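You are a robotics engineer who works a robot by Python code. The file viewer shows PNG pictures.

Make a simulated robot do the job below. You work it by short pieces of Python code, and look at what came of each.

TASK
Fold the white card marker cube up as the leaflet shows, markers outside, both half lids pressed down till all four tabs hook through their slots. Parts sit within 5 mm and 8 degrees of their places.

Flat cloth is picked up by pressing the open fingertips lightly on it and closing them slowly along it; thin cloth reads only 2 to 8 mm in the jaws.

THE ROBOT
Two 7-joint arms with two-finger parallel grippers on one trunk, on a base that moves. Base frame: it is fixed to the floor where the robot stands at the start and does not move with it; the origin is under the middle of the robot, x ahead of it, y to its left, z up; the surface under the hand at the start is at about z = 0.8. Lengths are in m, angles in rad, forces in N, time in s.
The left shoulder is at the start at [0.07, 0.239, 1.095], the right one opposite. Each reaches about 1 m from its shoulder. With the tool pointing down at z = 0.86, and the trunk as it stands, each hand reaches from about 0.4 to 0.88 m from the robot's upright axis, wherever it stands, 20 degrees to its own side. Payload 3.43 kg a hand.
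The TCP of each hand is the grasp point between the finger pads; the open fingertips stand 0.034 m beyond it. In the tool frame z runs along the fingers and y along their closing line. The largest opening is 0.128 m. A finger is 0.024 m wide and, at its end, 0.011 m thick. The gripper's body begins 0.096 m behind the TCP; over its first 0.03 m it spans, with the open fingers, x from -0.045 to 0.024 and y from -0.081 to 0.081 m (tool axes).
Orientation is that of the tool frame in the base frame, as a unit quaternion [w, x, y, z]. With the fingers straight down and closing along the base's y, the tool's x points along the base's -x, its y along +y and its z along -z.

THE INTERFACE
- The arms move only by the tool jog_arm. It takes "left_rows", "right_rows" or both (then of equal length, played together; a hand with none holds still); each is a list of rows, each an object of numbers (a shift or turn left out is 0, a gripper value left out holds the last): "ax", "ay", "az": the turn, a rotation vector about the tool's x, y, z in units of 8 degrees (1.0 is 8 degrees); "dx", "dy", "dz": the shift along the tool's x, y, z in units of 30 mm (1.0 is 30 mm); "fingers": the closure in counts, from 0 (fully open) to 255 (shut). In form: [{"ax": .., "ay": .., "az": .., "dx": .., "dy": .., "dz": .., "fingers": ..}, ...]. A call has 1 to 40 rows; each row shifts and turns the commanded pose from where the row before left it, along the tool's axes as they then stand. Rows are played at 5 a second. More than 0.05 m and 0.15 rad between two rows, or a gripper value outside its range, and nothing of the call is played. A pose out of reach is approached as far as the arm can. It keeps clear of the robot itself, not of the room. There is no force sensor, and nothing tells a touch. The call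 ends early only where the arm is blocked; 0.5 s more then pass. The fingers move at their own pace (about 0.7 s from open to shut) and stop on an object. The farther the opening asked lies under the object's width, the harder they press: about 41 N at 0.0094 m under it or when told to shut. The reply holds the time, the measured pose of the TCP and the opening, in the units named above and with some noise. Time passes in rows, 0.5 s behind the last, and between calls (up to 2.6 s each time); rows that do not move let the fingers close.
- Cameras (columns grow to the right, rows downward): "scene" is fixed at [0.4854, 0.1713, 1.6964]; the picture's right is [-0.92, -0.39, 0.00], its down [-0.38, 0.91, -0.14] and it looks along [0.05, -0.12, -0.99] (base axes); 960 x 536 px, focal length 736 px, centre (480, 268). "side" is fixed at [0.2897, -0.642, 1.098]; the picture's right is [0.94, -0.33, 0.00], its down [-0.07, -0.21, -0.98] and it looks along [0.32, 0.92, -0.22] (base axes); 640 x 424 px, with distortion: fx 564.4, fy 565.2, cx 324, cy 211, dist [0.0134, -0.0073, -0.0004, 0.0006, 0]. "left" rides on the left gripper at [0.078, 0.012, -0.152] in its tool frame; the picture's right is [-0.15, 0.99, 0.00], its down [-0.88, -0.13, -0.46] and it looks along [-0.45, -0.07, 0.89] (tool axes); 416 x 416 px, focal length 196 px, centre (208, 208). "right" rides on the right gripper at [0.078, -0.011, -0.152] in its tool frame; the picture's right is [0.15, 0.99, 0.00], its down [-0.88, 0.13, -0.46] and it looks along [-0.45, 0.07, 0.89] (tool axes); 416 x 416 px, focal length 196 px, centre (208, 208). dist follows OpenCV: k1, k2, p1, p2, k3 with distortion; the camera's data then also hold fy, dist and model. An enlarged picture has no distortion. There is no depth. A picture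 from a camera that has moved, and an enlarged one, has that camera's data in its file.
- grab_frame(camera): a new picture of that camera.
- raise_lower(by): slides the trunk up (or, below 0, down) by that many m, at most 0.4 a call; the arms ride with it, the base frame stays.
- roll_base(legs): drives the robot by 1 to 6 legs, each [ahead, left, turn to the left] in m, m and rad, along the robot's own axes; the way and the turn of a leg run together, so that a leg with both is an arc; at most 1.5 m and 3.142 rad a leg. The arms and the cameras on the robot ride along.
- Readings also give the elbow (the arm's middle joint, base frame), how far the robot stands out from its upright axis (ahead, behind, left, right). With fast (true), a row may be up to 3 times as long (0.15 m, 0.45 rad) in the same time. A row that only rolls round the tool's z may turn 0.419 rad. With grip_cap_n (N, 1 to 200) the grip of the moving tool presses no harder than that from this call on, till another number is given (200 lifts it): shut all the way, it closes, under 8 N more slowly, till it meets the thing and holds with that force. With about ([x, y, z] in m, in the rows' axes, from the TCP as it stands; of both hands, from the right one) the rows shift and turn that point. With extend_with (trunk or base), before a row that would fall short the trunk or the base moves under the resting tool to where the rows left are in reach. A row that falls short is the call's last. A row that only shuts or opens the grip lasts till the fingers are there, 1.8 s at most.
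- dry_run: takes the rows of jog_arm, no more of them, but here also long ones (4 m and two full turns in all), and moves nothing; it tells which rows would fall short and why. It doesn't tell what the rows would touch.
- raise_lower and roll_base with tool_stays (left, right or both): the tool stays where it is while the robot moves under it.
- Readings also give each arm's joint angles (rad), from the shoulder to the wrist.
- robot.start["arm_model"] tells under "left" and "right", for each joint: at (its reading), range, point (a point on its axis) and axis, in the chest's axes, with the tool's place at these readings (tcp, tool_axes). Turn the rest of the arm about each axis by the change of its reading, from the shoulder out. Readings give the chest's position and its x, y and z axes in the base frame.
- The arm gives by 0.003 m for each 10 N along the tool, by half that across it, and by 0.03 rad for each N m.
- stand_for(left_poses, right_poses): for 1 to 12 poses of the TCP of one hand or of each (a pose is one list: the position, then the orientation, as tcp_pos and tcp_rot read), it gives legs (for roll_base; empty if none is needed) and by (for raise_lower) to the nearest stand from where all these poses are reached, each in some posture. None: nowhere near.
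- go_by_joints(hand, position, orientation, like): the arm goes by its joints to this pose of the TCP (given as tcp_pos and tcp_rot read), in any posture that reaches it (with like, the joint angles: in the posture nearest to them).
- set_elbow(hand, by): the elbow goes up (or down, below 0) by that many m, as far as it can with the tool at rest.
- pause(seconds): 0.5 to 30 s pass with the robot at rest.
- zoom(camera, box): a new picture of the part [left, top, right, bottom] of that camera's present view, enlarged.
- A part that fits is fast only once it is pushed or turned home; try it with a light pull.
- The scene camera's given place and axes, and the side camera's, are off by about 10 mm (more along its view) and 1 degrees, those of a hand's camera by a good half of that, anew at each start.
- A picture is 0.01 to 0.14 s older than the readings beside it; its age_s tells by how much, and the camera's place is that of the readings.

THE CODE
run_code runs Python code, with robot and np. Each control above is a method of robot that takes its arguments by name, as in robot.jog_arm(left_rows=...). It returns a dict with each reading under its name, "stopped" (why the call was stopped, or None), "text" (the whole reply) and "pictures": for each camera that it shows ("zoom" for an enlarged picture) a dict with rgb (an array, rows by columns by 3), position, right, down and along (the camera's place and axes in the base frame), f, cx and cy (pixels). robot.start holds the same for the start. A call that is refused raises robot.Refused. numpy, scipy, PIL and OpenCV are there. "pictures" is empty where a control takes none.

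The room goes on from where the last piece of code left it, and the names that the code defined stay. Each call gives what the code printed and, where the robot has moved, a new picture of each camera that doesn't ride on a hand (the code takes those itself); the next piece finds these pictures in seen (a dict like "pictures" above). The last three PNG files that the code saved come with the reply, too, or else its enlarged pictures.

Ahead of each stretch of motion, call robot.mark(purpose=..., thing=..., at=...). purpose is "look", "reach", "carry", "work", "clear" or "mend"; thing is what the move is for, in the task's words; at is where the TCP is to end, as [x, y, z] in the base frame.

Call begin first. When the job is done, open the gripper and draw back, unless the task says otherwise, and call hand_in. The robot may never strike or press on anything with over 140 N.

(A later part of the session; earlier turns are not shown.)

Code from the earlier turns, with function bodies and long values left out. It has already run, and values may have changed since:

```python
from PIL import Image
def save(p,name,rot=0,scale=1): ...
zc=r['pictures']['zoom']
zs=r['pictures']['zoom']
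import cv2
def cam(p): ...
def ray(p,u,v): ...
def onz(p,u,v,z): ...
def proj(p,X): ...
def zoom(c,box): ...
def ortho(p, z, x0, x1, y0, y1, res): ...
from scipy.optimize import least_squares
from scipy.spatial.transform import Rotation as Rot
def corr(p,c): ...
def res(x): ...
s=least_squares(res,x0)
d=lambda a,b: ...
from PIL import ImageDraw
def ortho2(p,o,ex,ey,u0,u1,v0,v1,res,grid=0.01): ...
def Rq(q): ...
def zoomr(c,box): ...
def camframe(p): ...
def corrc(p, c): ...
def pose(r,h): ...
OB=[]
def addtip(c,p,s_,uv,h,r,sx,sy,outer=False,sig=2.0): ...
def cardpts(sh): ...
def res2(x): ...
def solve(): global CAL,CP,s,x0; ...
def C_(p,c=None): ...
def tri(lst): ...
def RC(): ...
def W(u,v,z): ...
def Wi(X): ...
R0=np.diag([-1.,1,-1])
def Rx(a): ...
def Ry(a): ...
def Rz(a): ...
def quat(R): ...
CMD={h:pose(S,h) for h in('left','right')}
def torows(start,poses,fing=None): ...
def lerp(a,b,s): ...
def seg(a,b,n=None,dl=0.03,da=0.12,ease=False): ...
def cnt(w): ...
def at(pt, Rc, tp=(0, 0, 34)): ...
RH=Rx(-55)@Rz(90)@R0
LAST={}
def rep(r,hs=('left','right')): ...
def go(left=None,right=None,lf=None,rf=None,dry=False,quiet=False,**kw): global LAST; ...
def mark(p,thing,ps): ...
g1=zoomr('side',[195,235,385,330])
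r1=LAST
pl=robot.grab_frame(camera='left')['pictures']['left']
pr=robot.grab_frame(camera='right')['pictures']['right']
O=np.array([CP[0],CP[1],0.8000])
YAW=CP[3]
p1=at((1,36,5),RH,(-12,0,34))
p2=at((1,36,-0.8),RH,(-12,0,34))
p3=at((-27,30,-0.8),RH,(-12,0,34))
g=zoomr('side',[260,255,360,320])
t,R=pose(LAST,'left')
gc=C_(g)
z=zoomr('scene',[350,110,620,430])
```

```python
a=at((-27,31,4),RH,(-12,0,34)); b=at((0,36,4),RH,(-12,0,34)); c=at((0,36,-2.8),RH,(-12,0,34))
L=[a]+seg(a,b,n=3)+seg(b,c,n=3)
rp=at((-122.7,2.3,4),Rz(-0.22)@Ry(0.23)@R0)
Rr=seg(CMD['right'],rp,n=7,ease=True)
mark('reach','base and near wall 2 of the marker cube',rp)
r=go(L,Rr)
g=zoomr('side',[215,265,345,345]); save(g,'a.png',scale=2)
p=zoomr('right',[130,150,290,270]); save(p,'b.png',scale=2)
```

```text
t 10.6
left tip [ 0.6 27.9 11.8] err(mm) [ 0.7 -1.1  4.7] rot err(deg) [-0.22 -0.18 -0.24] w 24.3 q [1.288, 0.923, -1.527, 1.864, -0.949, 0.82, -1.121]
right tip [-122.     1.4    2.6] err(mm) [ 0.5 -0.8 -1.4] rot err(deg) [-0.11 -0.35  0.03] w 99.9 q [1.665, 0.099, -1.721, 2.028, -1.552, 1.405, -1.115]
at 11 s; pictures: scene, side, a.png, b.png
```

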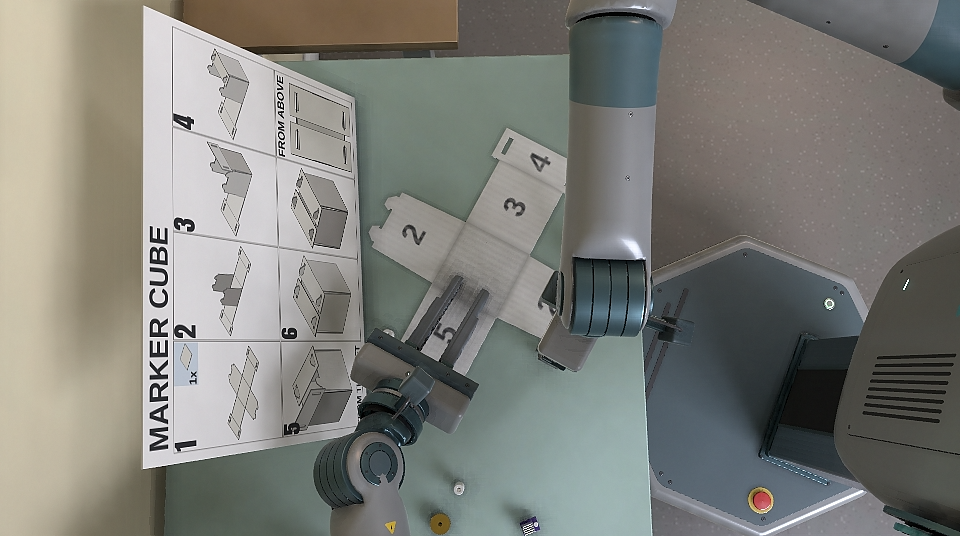

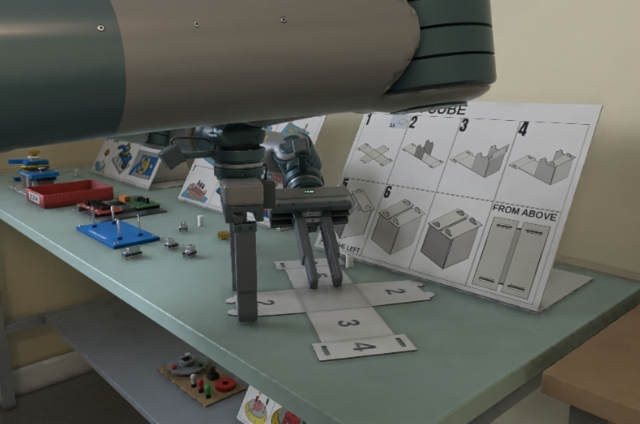

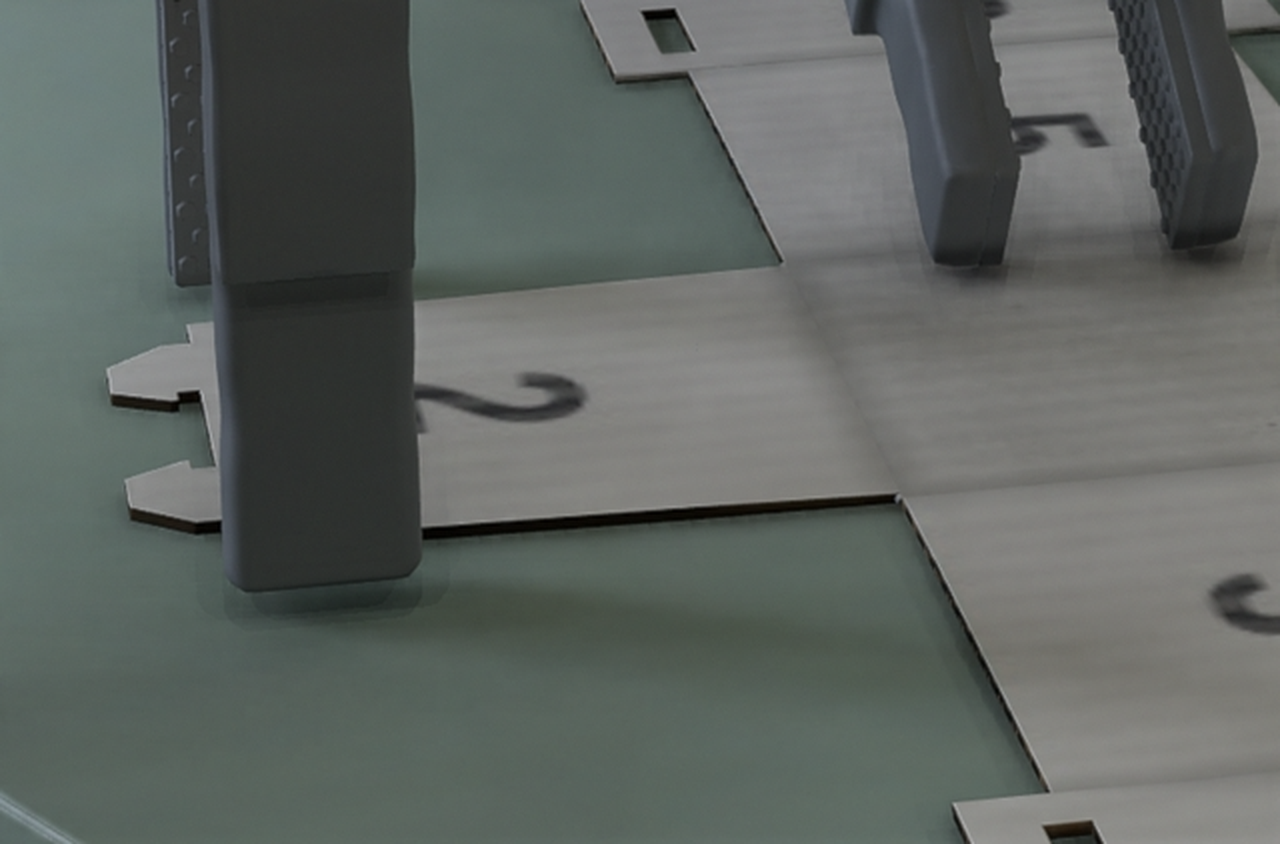

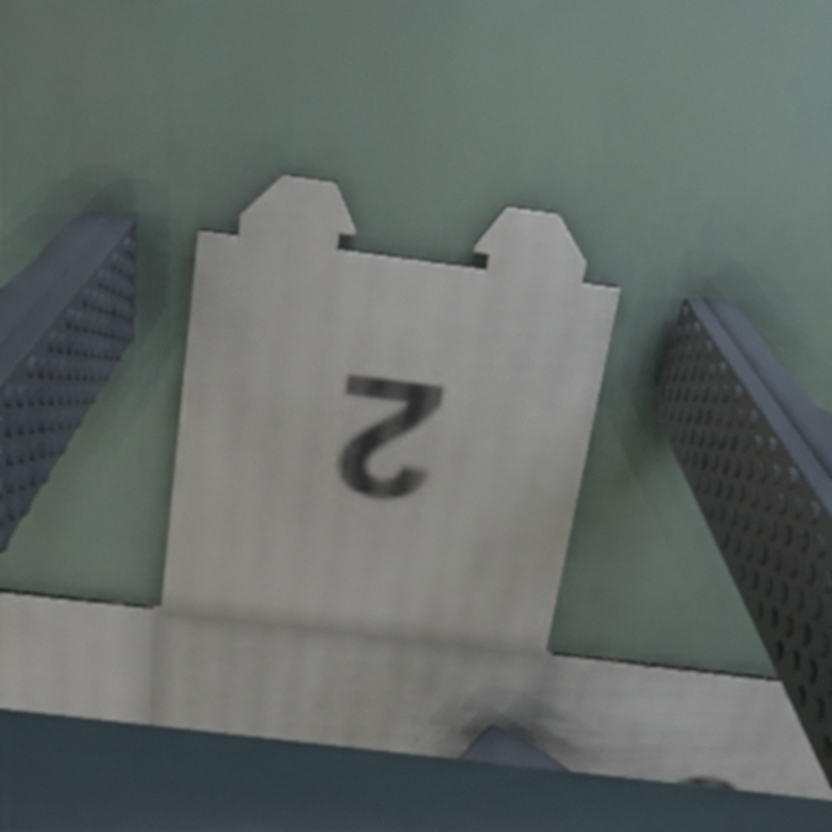

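```python
def shift(ps,du=0,dv=0,dz=0): return (ps[0]+RC()@np.array([du,dv,dz])*0.001,ps[1])
rp2=shift(CMD['right'],0,-0.9,-3.4)
mark('reach','near wall 2 of the marker cube',rp2)
r=go(None,seg(CMD['right'],rp2,n=2),rf=[cnt(96),cnt(90)])
r=go(None,[rp2],rf=cnt(70),grip_cap_n=8)
g=zoomr('side',[215,265,345,345]); save(g,'a.png',scale=2)
p=zoomr('right',[130,150,290,270]); save(p,'b.png',scale=2)
```

```text
t 11.3
left tip [ 0.9 27.9 11.8] err(mm) [ 0.9 -1.1  4.6] rot err(deg) [-0.45 -0.12 -0.1 ] w 24.3 q [1.286, 0.923, -1.525, 1.862, -0.948, 0.822, -1.122]
right tip [-121.9   -0.2   -0.2] err(mm) [ 0.5 -1.5 -0.8] rot err(deg) [-0.11 -0.35  0.03] w 90.1 q [1.662, 0.101, -1.724, 2.028, -1.557, 1.405, -1.115]
t 12.2
left tip [ 0.9 27.9 11.8] err(mm) [ 0.9 -1.1  4.6] rot err(deg) [-0.45 -0.12 -0.1 ] w 24.3 q [1.286, 0.922, -1.525, 1.862, -0.948, 0.82, -1.122]
right tip [-1.223e+02  1.000e-01 -4.000e-01] err(mm) [ 0.2 -1.1 -1. ] rot err(deg) [-0.23 -0.24  0.03] w 79.5 q [1.662, 0.099, -1.724, 2.026, -1.555, 1.405, -1.117]
at 12 s; pictures: scene, side, a.png, b.png
```

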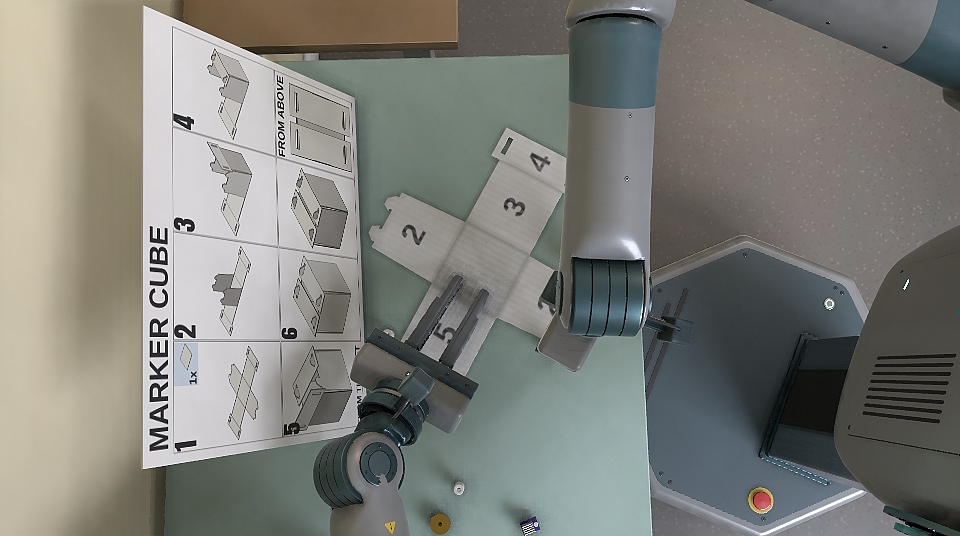

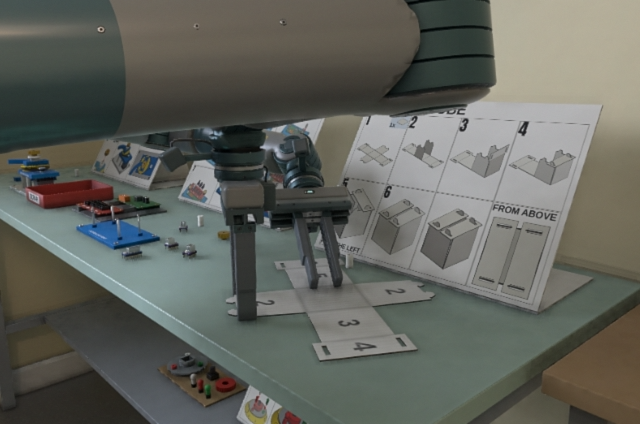

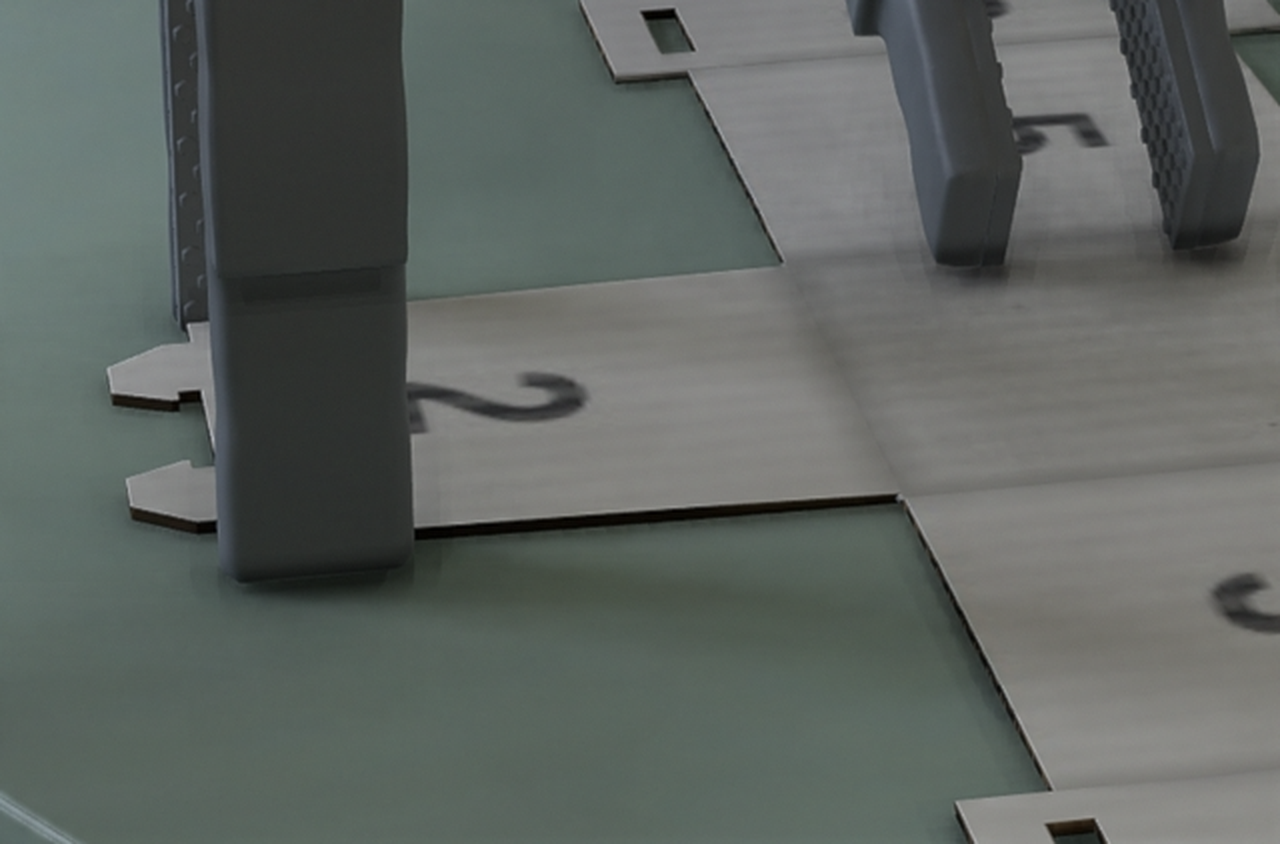

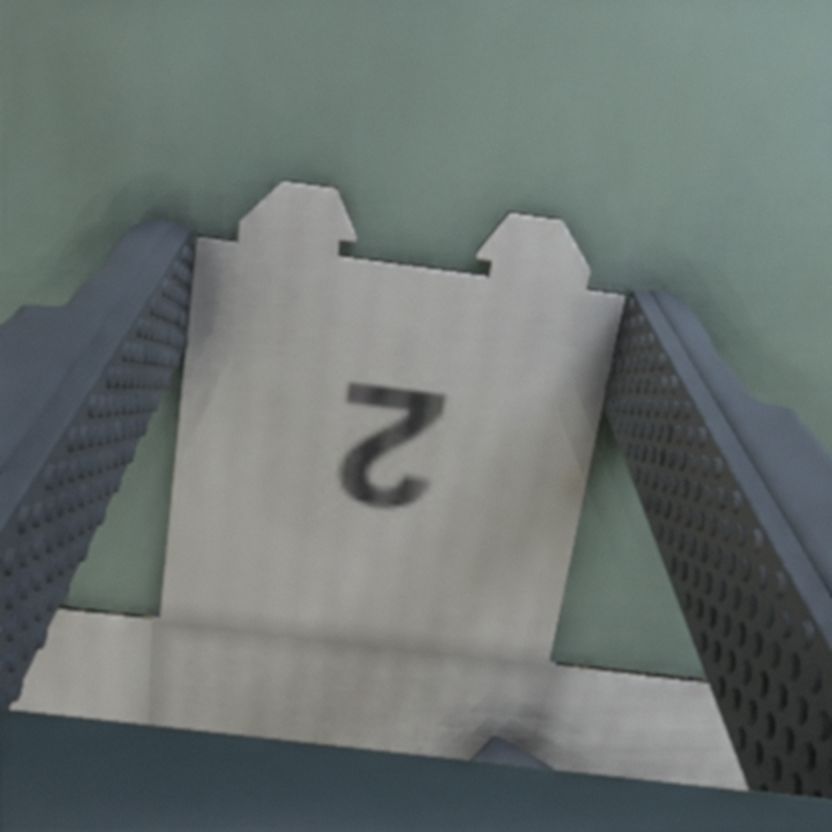

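```python
def arc(p0,dirv,r0,angs,dr=1.5,tilt=None,tp=None):
    # p0: commanded pose with the wall flat; dirv: unit (u,v) from the grip toward the crease
    out=[]
    for a in angs:
        r=r0-dr*min(a,90)/90; x=r0-r*np.cos(np.radians(a)); z=r*np.sin(np.radians(a))
        ps=shift(p0,dirv[0]*x,dirv[1]*x,z)
        if tilt is not None:
            ax=RC()@np.cross([0,0,1],[dirv[0],dirv[1],0]); Q=Rot.from_rotvec(ax*np.radians(tilt(a))).as_matrix()
            c=ps[0]+ps[1]@np.array(tp)*0.001; ps=(c+Q@(ps[0]-c),Q@ps[1])
        out.append(ps)
    return out
N0=CMD['right']
A=arc(N0,(1,0),69,[2,5,10,16,23,30,37,44,50])
mark('work','near wall 2 of the marker cube',A[-1])
r=go(None,A)
g=zoomr('side',[215,225,385,345]); save(g,'a.png',scale=2)
p=zoomr('left',[150,90,370,260]); save(p,'b.png',scale=2)
```

```text
t 15.0
left tip [ 1.  27.8 11.8] err(mm) [ 1.  -1.2  4.6] rot err(deg) [-0.45 -0.12 -0.1 ] w 24.3 q [1.286, 0.923, -1.525, 1.862, -0.948, 0.82, -1.122]
right tip [-96.7  -0.8  52. ] err(mm) [ 0.6 -2.  -0.8] rot err(deg) [-0.34 -0.25  0.03] w 69.9 q [1.728, 0.127, -1.649, 1.969, -1.45, 1.461, -1.206]
at 15 s; pictures: scene, side, a.png, b.png
```

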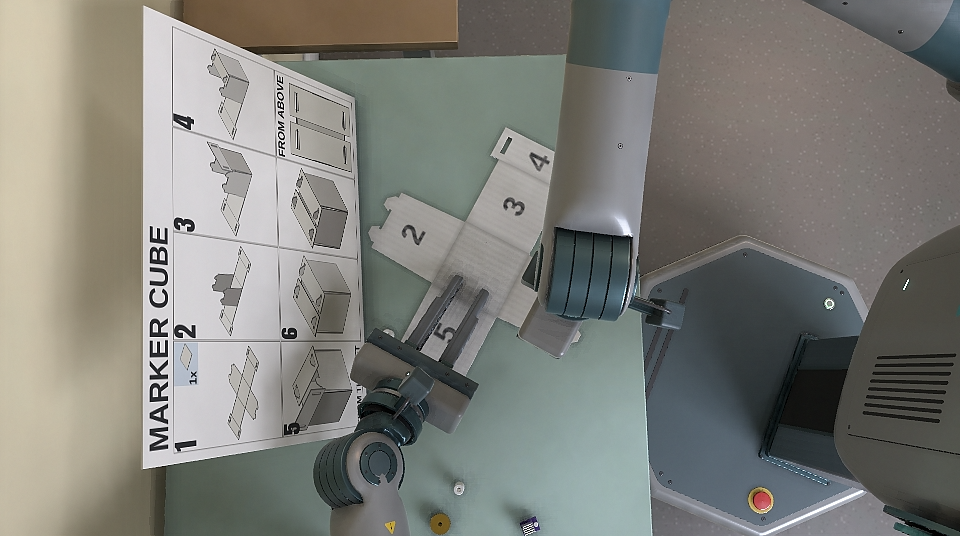

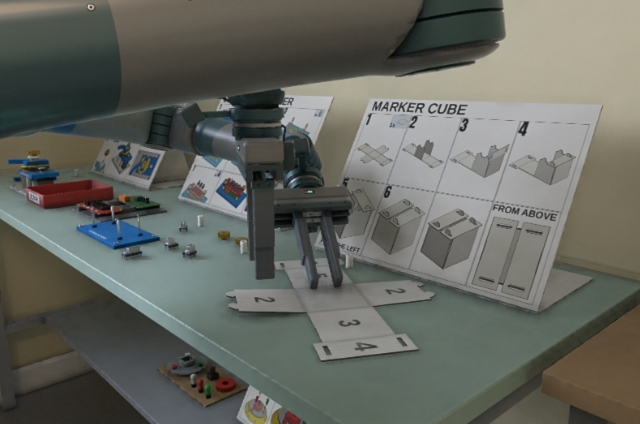

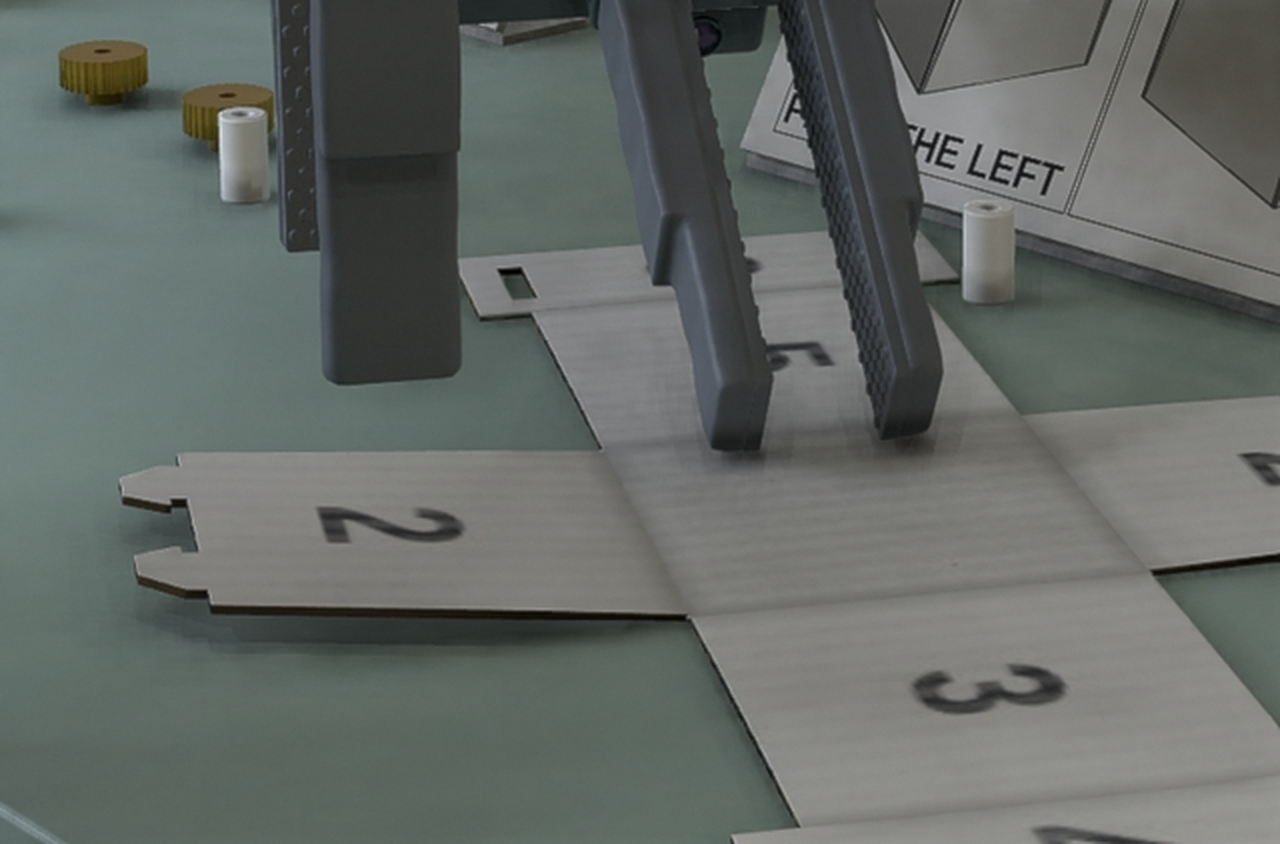

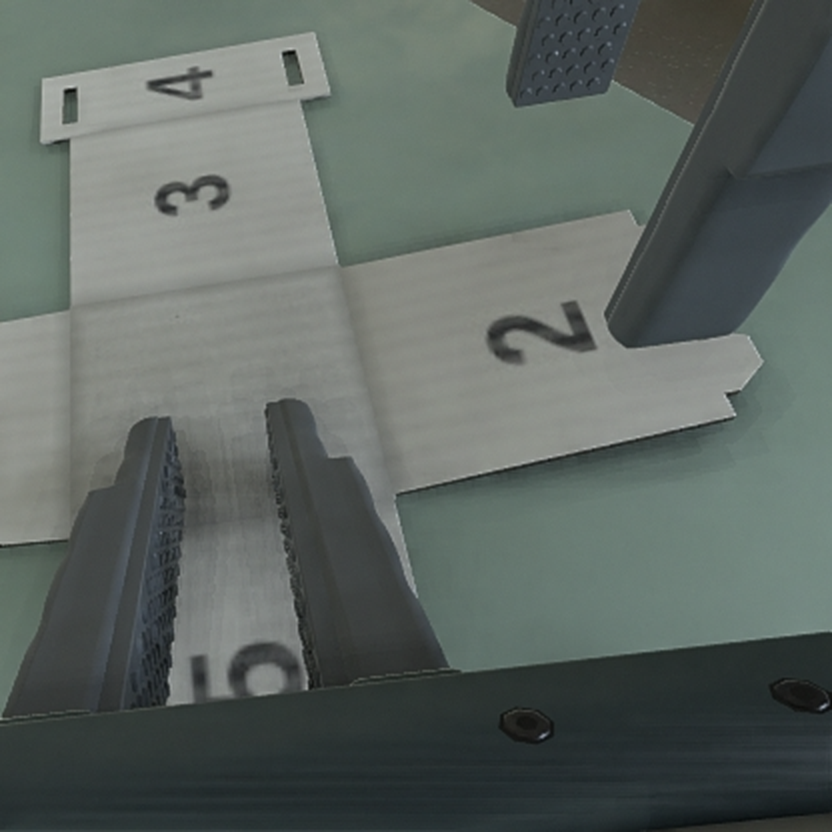

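```python
TH=2.0
half=[(45,43.5),(133.4,39.3),(133.4,31.9),(137.2,31.9),(145.6,24.8),(145.6,15.4),(137.3,11),(136.6,11),(136.6,13.8),(133.4,13.8)]
w2=half+[(a,-b) for a,b in half[::-1]]
def rect(a,b,c,d): return [(a,c),(a,d),(b,d),(b,c)]
PAN={'base':[rect(-45,45,-45,45)],'f':[w2],'n':[[(-a,b) for a,b in w2]],
 '3':[rect(-45,45,-45,-135)],'5':[rect(-45,45,45,135)],
 '4':[rect(-56.8,56.8,-133.9,-175.5),rect(42,48,-142.7,-166),rect(-42,-48,-142.7,-166)],
 '6':[rect(-56.8,56.8,133.9,175.5),rect(42,48,142.7,166),rect(-42,-48,142.7,166)]}
ST=dict(u=0,v=0,yaw=0,n=5,f=0,a3=0,a4=0,a5=0,a6=0)
def fold(pan,X,st):
    X=np.array(X,float)
    def rot(X,R,c): c=np.array(c,float); return (X-c)@R.T+c
    h=TH/2
    if pan=='4': X=rot(X,Rx(-st['a4']),(0,-135,h))
    if pan=='6': X=rot(X,Rx(st['a6']),(0,135,h))
    if pan in'34': X=rot(X,Rx(-st['a3']),(0,-45,h))
    if pan in'56': X=rot(X,Rx(st['a5']),(0,45,h))
    if pan=='n': X=rot(X,Ry(st['n']),(-45,0,h))
    if pan=='f': X=rot(X,Ry(-st['f']),(45,0,h))
    return X@Rz(st['yaw']).T+np.array([st['u'],st['v'],0])
def Wm(X): return O+(np.array(X)*0.001)@RC().T
def overlay(p,name,st=None,scale=2,pans=None,alpha=150):
    st=st or ST; q=C_(p); im=Image.fromarray(p['rgb']); im=im.resize((int(im.width*scale),int(im.height*scale)),Image.LANCZOS); d=ImageDraw.Draw(im,'RGBA')
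    for pan,polys in PAN.items():
        if pans and pan not in pans: continue
        for poly in polys:
            for z,col in((TH,(255,0,0,alpha)),(0,(0,120,255,alpha))):
                uv=proj(q,Wm(fold(pan,[(a,b,z) for a,b in poly],st)))*scale
                d.line([tuple(x) for x in uv]+[tuple(uv[0])],fill=col,width=1)
    im.save(name)
def fitst(obs_,keys,upd=True):
    # obs_: (picture, scale, uv, panel, flat point)
    def f(x):
        st=dict(ST); st.update(zip(keys,x))
        return np.concatenate([proj(C_(p),Wm(fold(pan,pt,st)))-np.array(uv)/s_ for p,s_,uv,pan,pt in obs_])
    s=least_squares(f,[ST[k] for k in keys]); print(dict(zip(keys,s.x.round(2))),'res',s.fun.round(1))
    if upd: ST.update(zip(keys,s.x))
def edgefit(pics,pans,keys,rad=6,upd=True,its=3,zs=None,verbose=True):
    # refine by the strongest brightness step along the normals of the top-face outlines (robust)
    st=dict(ST)
    for it in range(its):
        data=[]
        for p in pics:
            q=C_(p); gray=cv2.GaussianBlur(p['rgb'].astype(np.float32)[...,0],(0,0),0.8)
            for pan in pans:
                for k,poly in enumerate(PAN[pan]):
                    m=len(poly)
                    for i in range(m):
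                        a=np.array([*poly[i],TH]); b=np.array([*poly[(i+1)%m],TH]); Ln=np.linalg.norm(b-a)
                        if Ln<6: continue
                        if k==0 and pan in'nf' and abs(a[0])==45 and abs(b[0])==45: continue
                        if k==0 and pan in'35' and a[1]==b[1]: continue
                        if k==0 and pan in'46' and a[1]==b[1] and abs(a[1])<140: continue
                        for s_ in np.arange(2,Ln-1.9,3)/Ln:
                            X=a+(b-a)*s_; uv=proj(q,Wm(fold(pan,[X,X+(b-a)/Ln],st))); tg=uv[1]-uv[0]; tg/=np.linalg.norm(tg); nn=np.array([-tg[1],tg[0]])
                            ts=np.arange(-rad,rad+0.01,0.25); pts=uv[0]+ts[:,None]*nn-0.5
                            if pts.min()<1 or pts[:,0].max()>gray.shape[1]-2 or pts[:,1].max()>gray.shape[0]-2: continue
                            val=cv2.remap(gray,pts[:,0:1].astype(np.float32),pts[:,1:2].astype(np.float32),cv2.INTER_LINEAR)[:,0]
                            gr=np.abs(val[4:]-val[:-4]); j=gr.argmax()
                            if gr[j]>8 and 0<j<len(gr)-1: data.append((q,pan,X,uv[0]+ts[j+2]*nn,nn))
        def f(x):
            s2=dict(st); s2.update(zip(keys,x))
            return np.array([(proj(q,Wm(fold(pan,X,s2)))-uv)@nn for q,pan,X,uv,nn in data])
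        s=least_squares(f,[st[k] for k in keys],loss='cauchy',f_scale=0.7); st.update(zip(keys,s.x))
    if verbose: print(dict(zip(keys,s.x.round(2))),len(data),'inl',(np.abs(s.fun)<1).mean().round(2))
    if upd: ST.update(st)
    return st
zc['cam']='scene'; zs['cam']='side'
ST['n']=0; edgefit([zc],['f','n','3','4','5','6'],['u','v','yaw'],upd=False); edgefit([zs],['f','n','3','4','5','6'],['u','v','yaw'],upd=False)
z=zoomr('scene',[350,110,620,430]); g=zoomr('side',[215,245,445,375])
ST['n']=5
edgefit([z],['f','3','4','5'],['u','v','yaw']); edgefit([g],['n'],['n'])
overlay(g,'a.png')
```

```text
{'u': np.float64(0.15), 'v': np.float64(0.13), 'yaw': np.float64(-0.02)} 474 inl 1.0
{'u': np.float64(-0.1), 'v': np.float64(-0.04), 'yaw': np.float64(0.06)} 463 inl 0.98
{'u': np.float64(0.55), 'v': np.float64(-0.26), 'yaw': np.float64(0.39)} 233 inl 0.98
{'n': np.float64(5.79)} 83 inl 0.89
at 15 s; pictures: a.png
```

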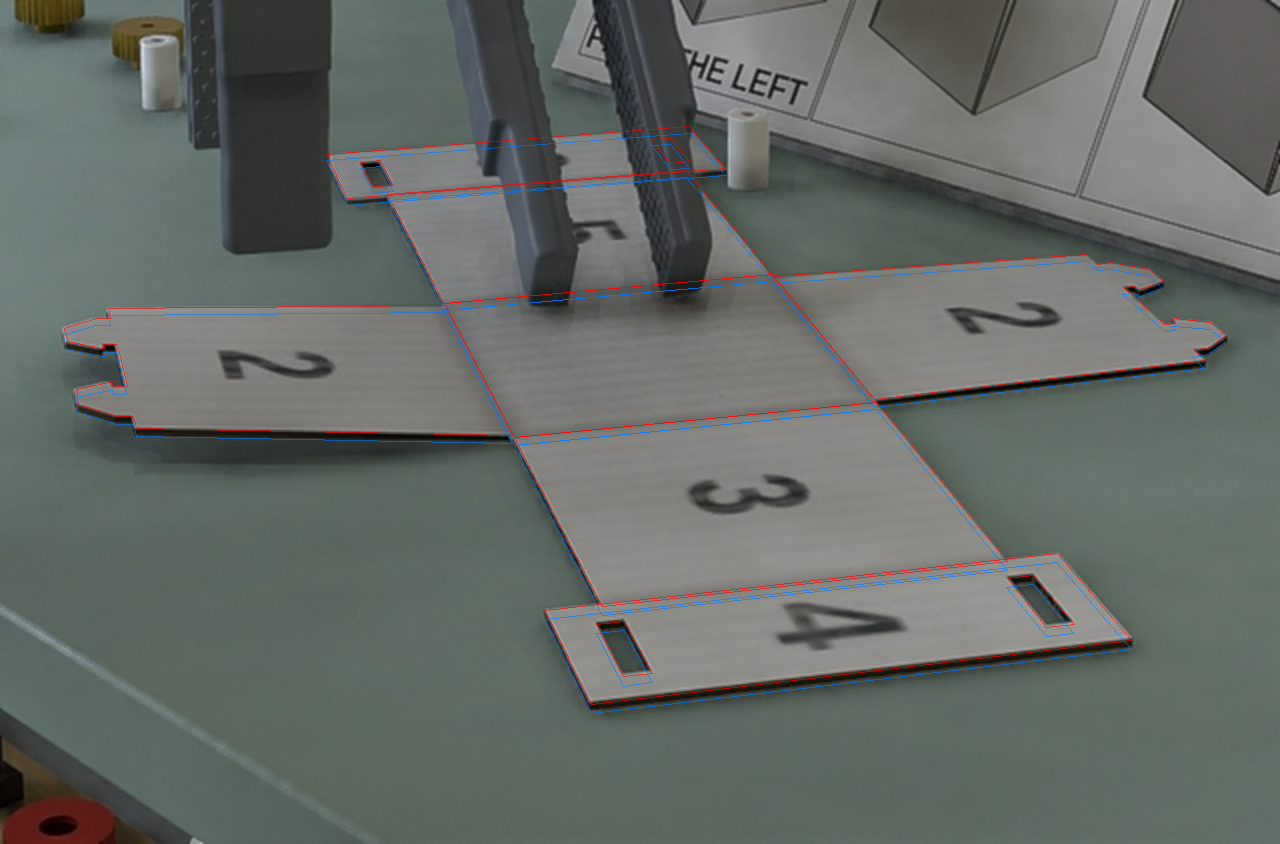

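```python
TH=1.8
RR=Rz(0.39)@Ry(0.25)@Rx(0.2)@R0
n1=at((-120.3,0.3,14),RR); n2=at((-120.3,0.3,1.5),RR)
mark('mend','near wall 2 of the marker cube',n2)
P_=seg(CMD['right'],n1,n=3)+seg(n1,n2,n=2)
r=go(None,P_,rf=[cnt(96)]*4+[cnt(90)],quiet=True)
r=go(None,[n2],rf=cnt(70),grip_cap_n=8)
def arc2(p0,dirv,r0,a0,angs,dr=1.0):
    out=[]; c0,s0=r0*np.cos(np.radians(a0)),r0*np.sin(np.radians(a0))
    for a in angs:
        r=r0-dr*min(a-a0,80)/80; x=c0-r*np.cos(np.radians(a)); z=r*np.sin(np.radians(a))-s0
        out.append(shift(p0,dirv[0]*x,dirv[1]*x,z))
    return out
N0=CMD['right']; dN=(np.cos(0.0068),np.sin(0.0068))
A=arc2(N0,dN,67.5,5.8,[8,12,18,25,33,41,49,57,65,72,78,83,87,90])
go(None,A,dry=True)
mark('work','near wall 2 of the marker cube',A[-1])
r=go(None,A)
g=zoomr('side',[235,205,395,335]); ST['n']=90; overlay(g,'a.png',pans=['n','base'])
p=zoomr('left',[150,60,370,260]); save(p,'b.png',scale=2)
```

```text
t 17.9
left tip [ 1.  27.9 11.8] err(mm) [ 1.  -1.1  4.6] rot err(deg) [-0.45 -0.12 -0.1 ] w 24.3 q [1.288, 0.923, -1.525, 1.862, -0.948, 0.822, -1.122]
right tip [-119.4   -2.     0.6] err(mm) [ 0.8 -2.2 -0.9] rot err(deg) [-0.1  -0.02 -0.13] w 79.9 q [1.665, 0.11, -1.726, 2.028, -1.552, 1.398, -1.134]
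14 rows: every row is in reach
t 21.5
left tip [ 0.8 27.9 12. ] err(mm) [ 0.9 -1.1  4.7] rot err(deg) [-0.52 -0.13 -0.28] w 24.3 q [1.286, 0.923, -1.525, 1.862, -0.948, 0.82, -1.122]
right tip [-52.8   0.5  62.1] err(mm) [ 0.1 -0.4  0.9] rot err(deg) [ 0.15 -0.35 -0.13] w 69.9 q [1.73, 0.157, -1.644, 1.864, -1.44, 1.471, -1.349]
at 21 s; pictures: scene, side, a.png, b.png
```

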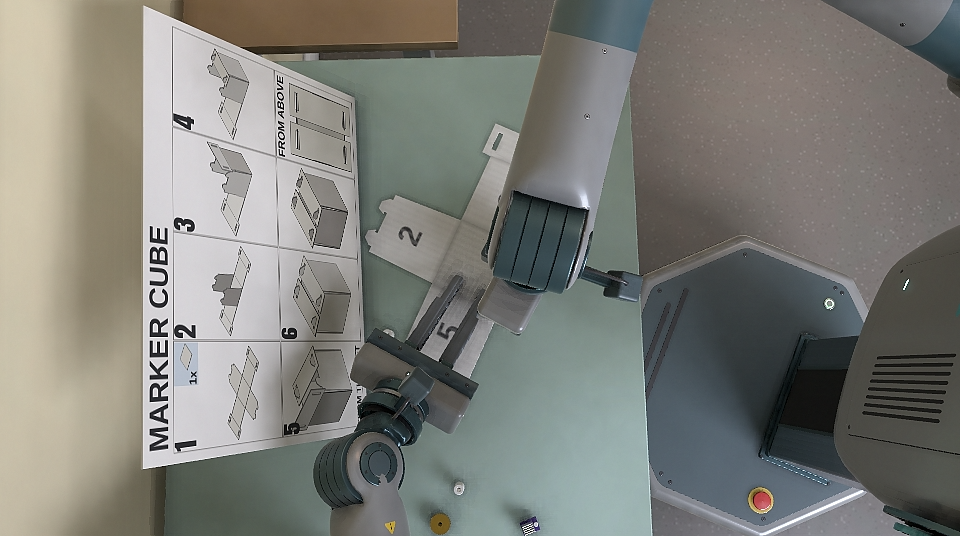

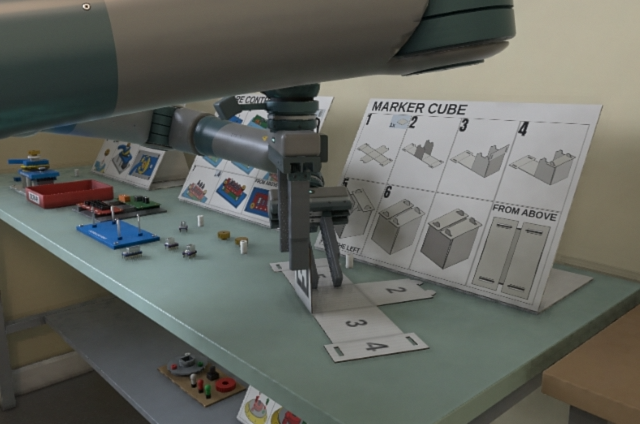

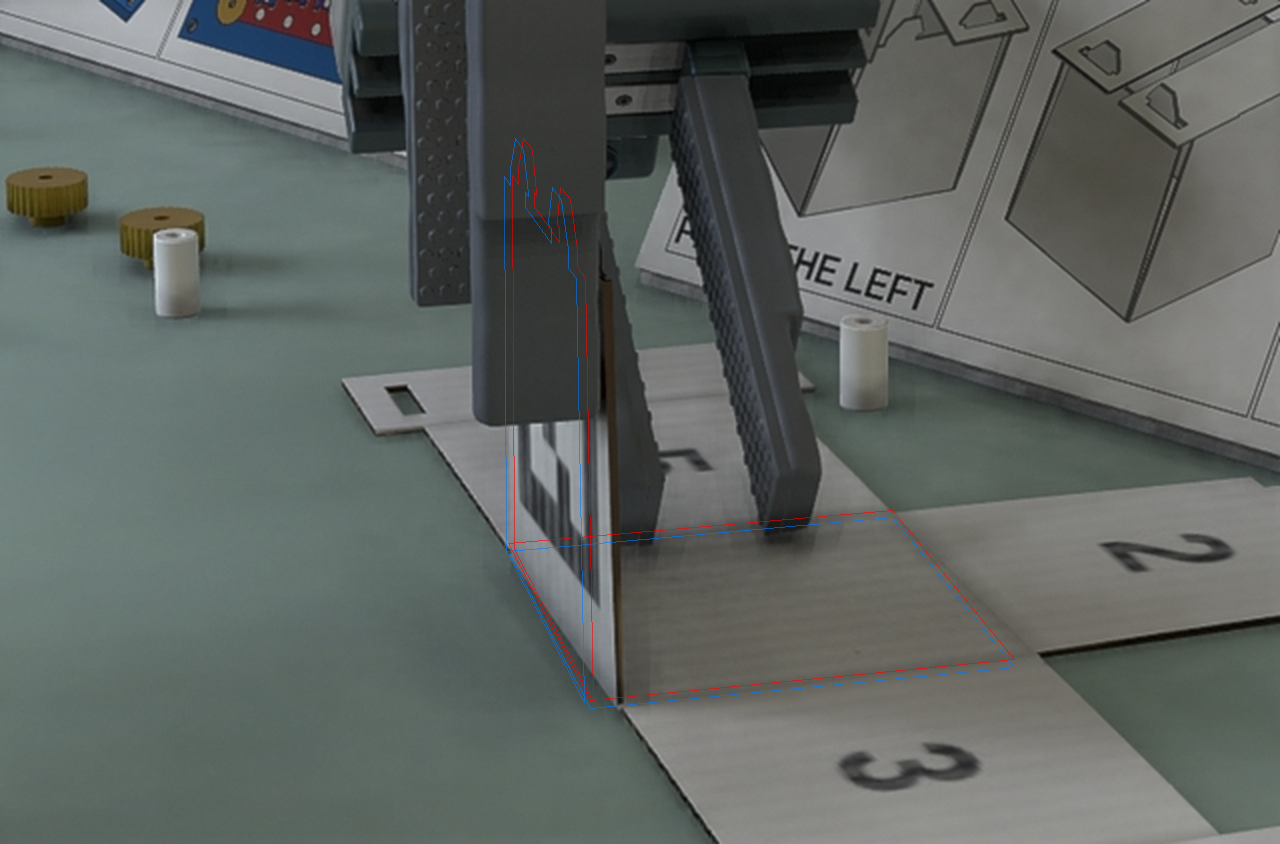

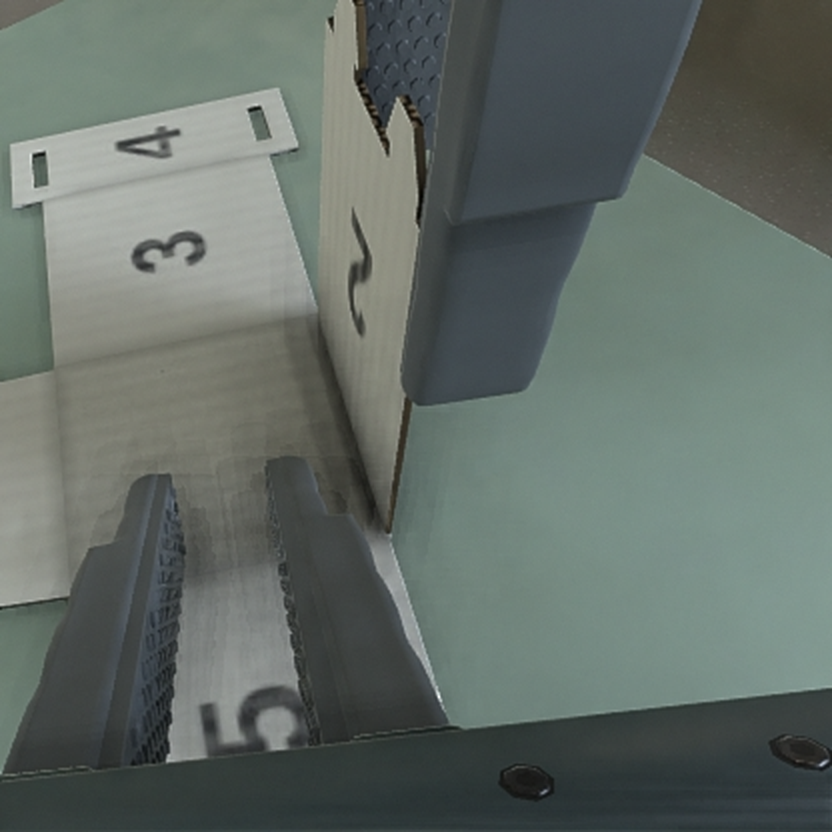

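```python
z=zoomr('scene',[350,110,620,430]); g=zoomr('side',[255,225,445,375])
ST.update(u=3,v=-2,yaw=4.3)
edgefit([z],['f','4'],['u','v','yaw'],rad=10); edgefit([z,g],['f','3','4'],['u','v','yaw'],rad=4)
pL=p
fitst([(pL,2,(328,20),'n',(-133.4,-39.3,TH))],['n'])
overlay(g,'a.png'); overlay(pL,'b.png'); 
p=zoomr('right',[110,130,310,290]); overlay(p,'c.png')
```

```text
{'u': np.float64(3.48), 'v': np.float64(-2.69), 'yaw': np.float64(3.98)} 124 inl 0.95
{'u': np.float64(3.55), 'v': np.float64(-2.34), 'yaw': np.float64(3.91)} 390 inl 0.96
{'n': np.float64(89.73)} res [-0.5 -2.4]
at 21 s; pictures: a.png, b.png, c.png
```

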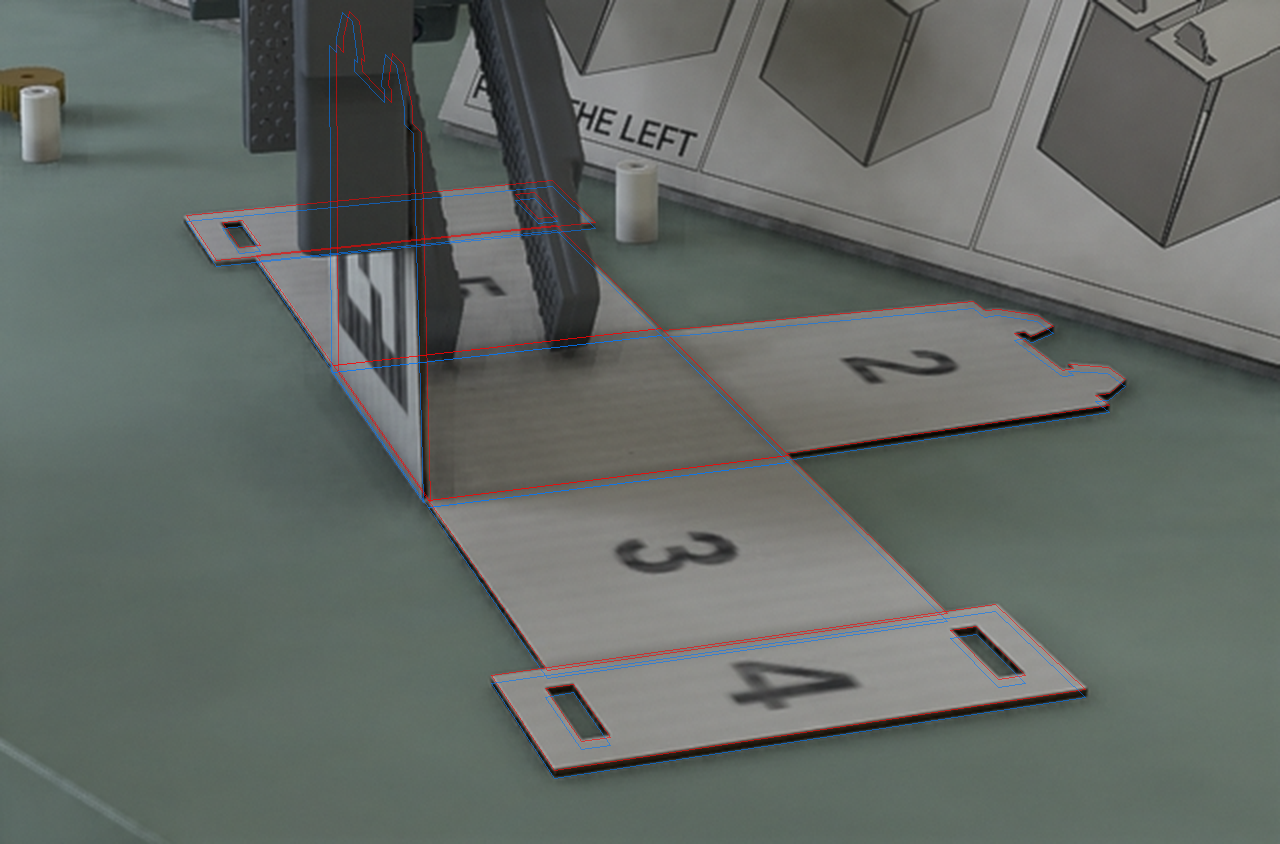

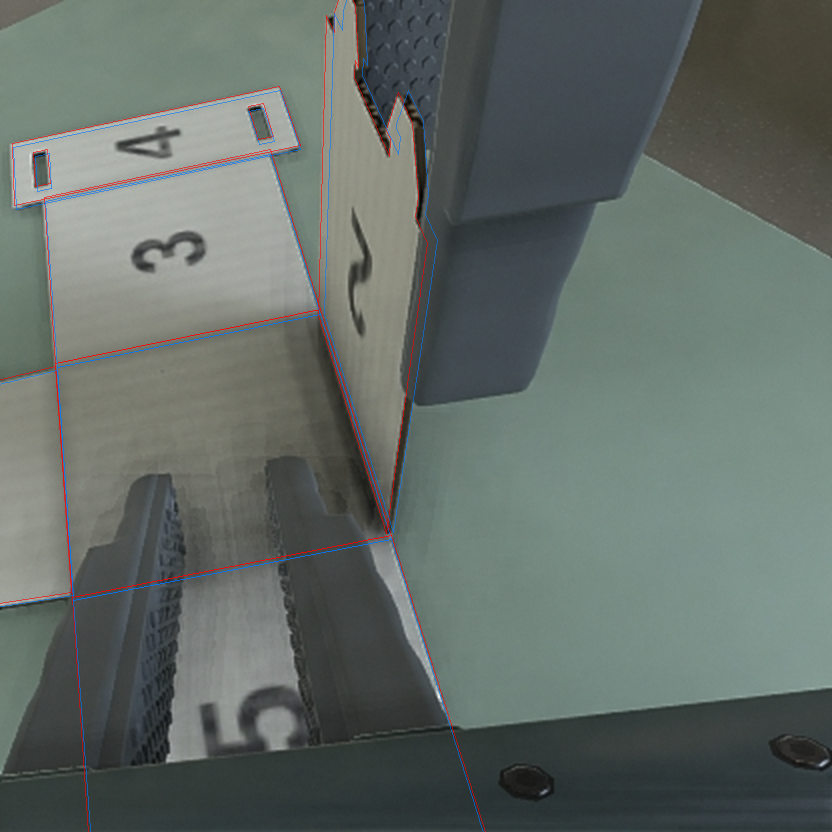

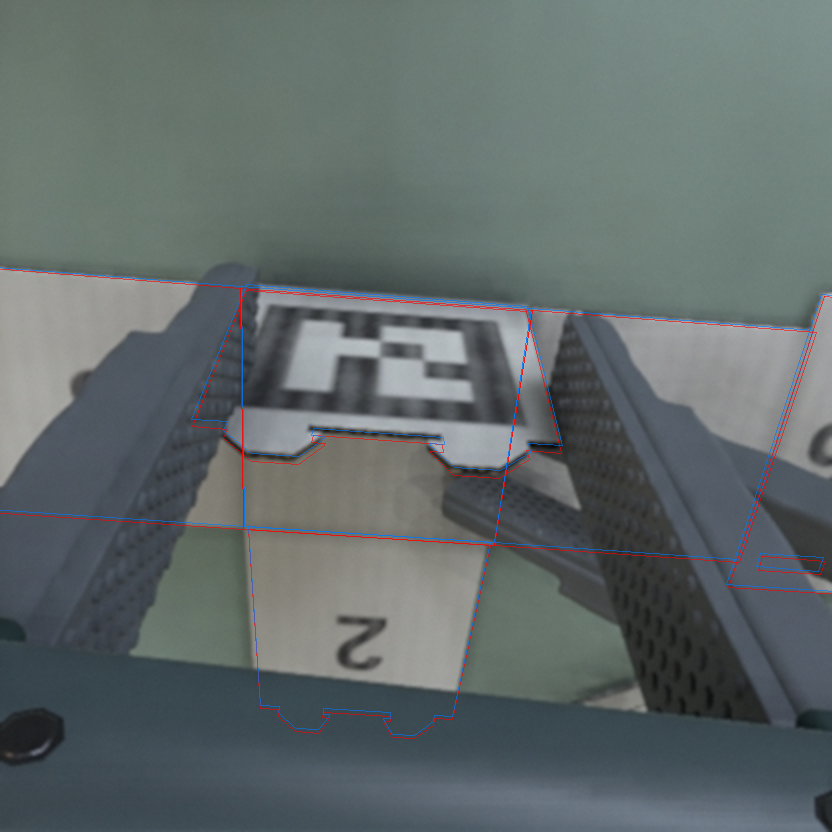

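```python
def rebase():
    global O,YAW
    O=Wm([ST['u'],ST['v'],0]); YAW=YAW+np.radians(ST['yaw']); ST.update(u=0,v=0,yaw=0)
rebase()
rep(LAST)
RR=Ry(0.3)@R0
b1=at((-84,4,66),RR)
mark('mend','near wall 2 of the marker cube',b1)
r=go(None,seg(CMD['right'],b1,n=5,ease=True),rf=cnt(75))
g=zoomr('side',[235,205,395,335]); save(g,'a.png',scale=2)
pL=zoomr('left',[150,40,390,260]); save(pL,'b.png',scale=2)
```

```text
left tip [-0.7 30.3 12. ] err(mm) [ 0.8 -1.1  4.7] rot err(deg) [-0.53 -0.09 -0.28] w 24.3 q [1.286, 0.923, -1.525, 1.862, -0.948, 0.82, -1.122]
right tip [-56.1   6.7  62.1] err(mm) [ 0.1 -0.4  0.9] rot err(deg) [ 0.13 -0.36 -0.13] w 69.9 q [1.73, 0.157, -1.644, 1.864, -1.44, 1.471, -1.349]
t 22.8
left tip [-0.6 30.2 11.8] err(mm) [ 0.8 -1.2  4.6] rot err(deg) [-0.45 -0.09 -0.1 ] w 24.3 q [1.283, 0.922, -1.525, 1.861, -0.948, 0.82, -1.126]
right tip [-84.    2.1  65.6] err(mm) [-0.1 -2.  -0.4] rot err(deg) [ 0.11 -0.18 -0.1 ] w 74.6 q [1.744, 0.155, -1.644, 1.941, -1.429, 1.463, -1.333]
at 23 s; pictures: scene, side, a.png, b.png
```

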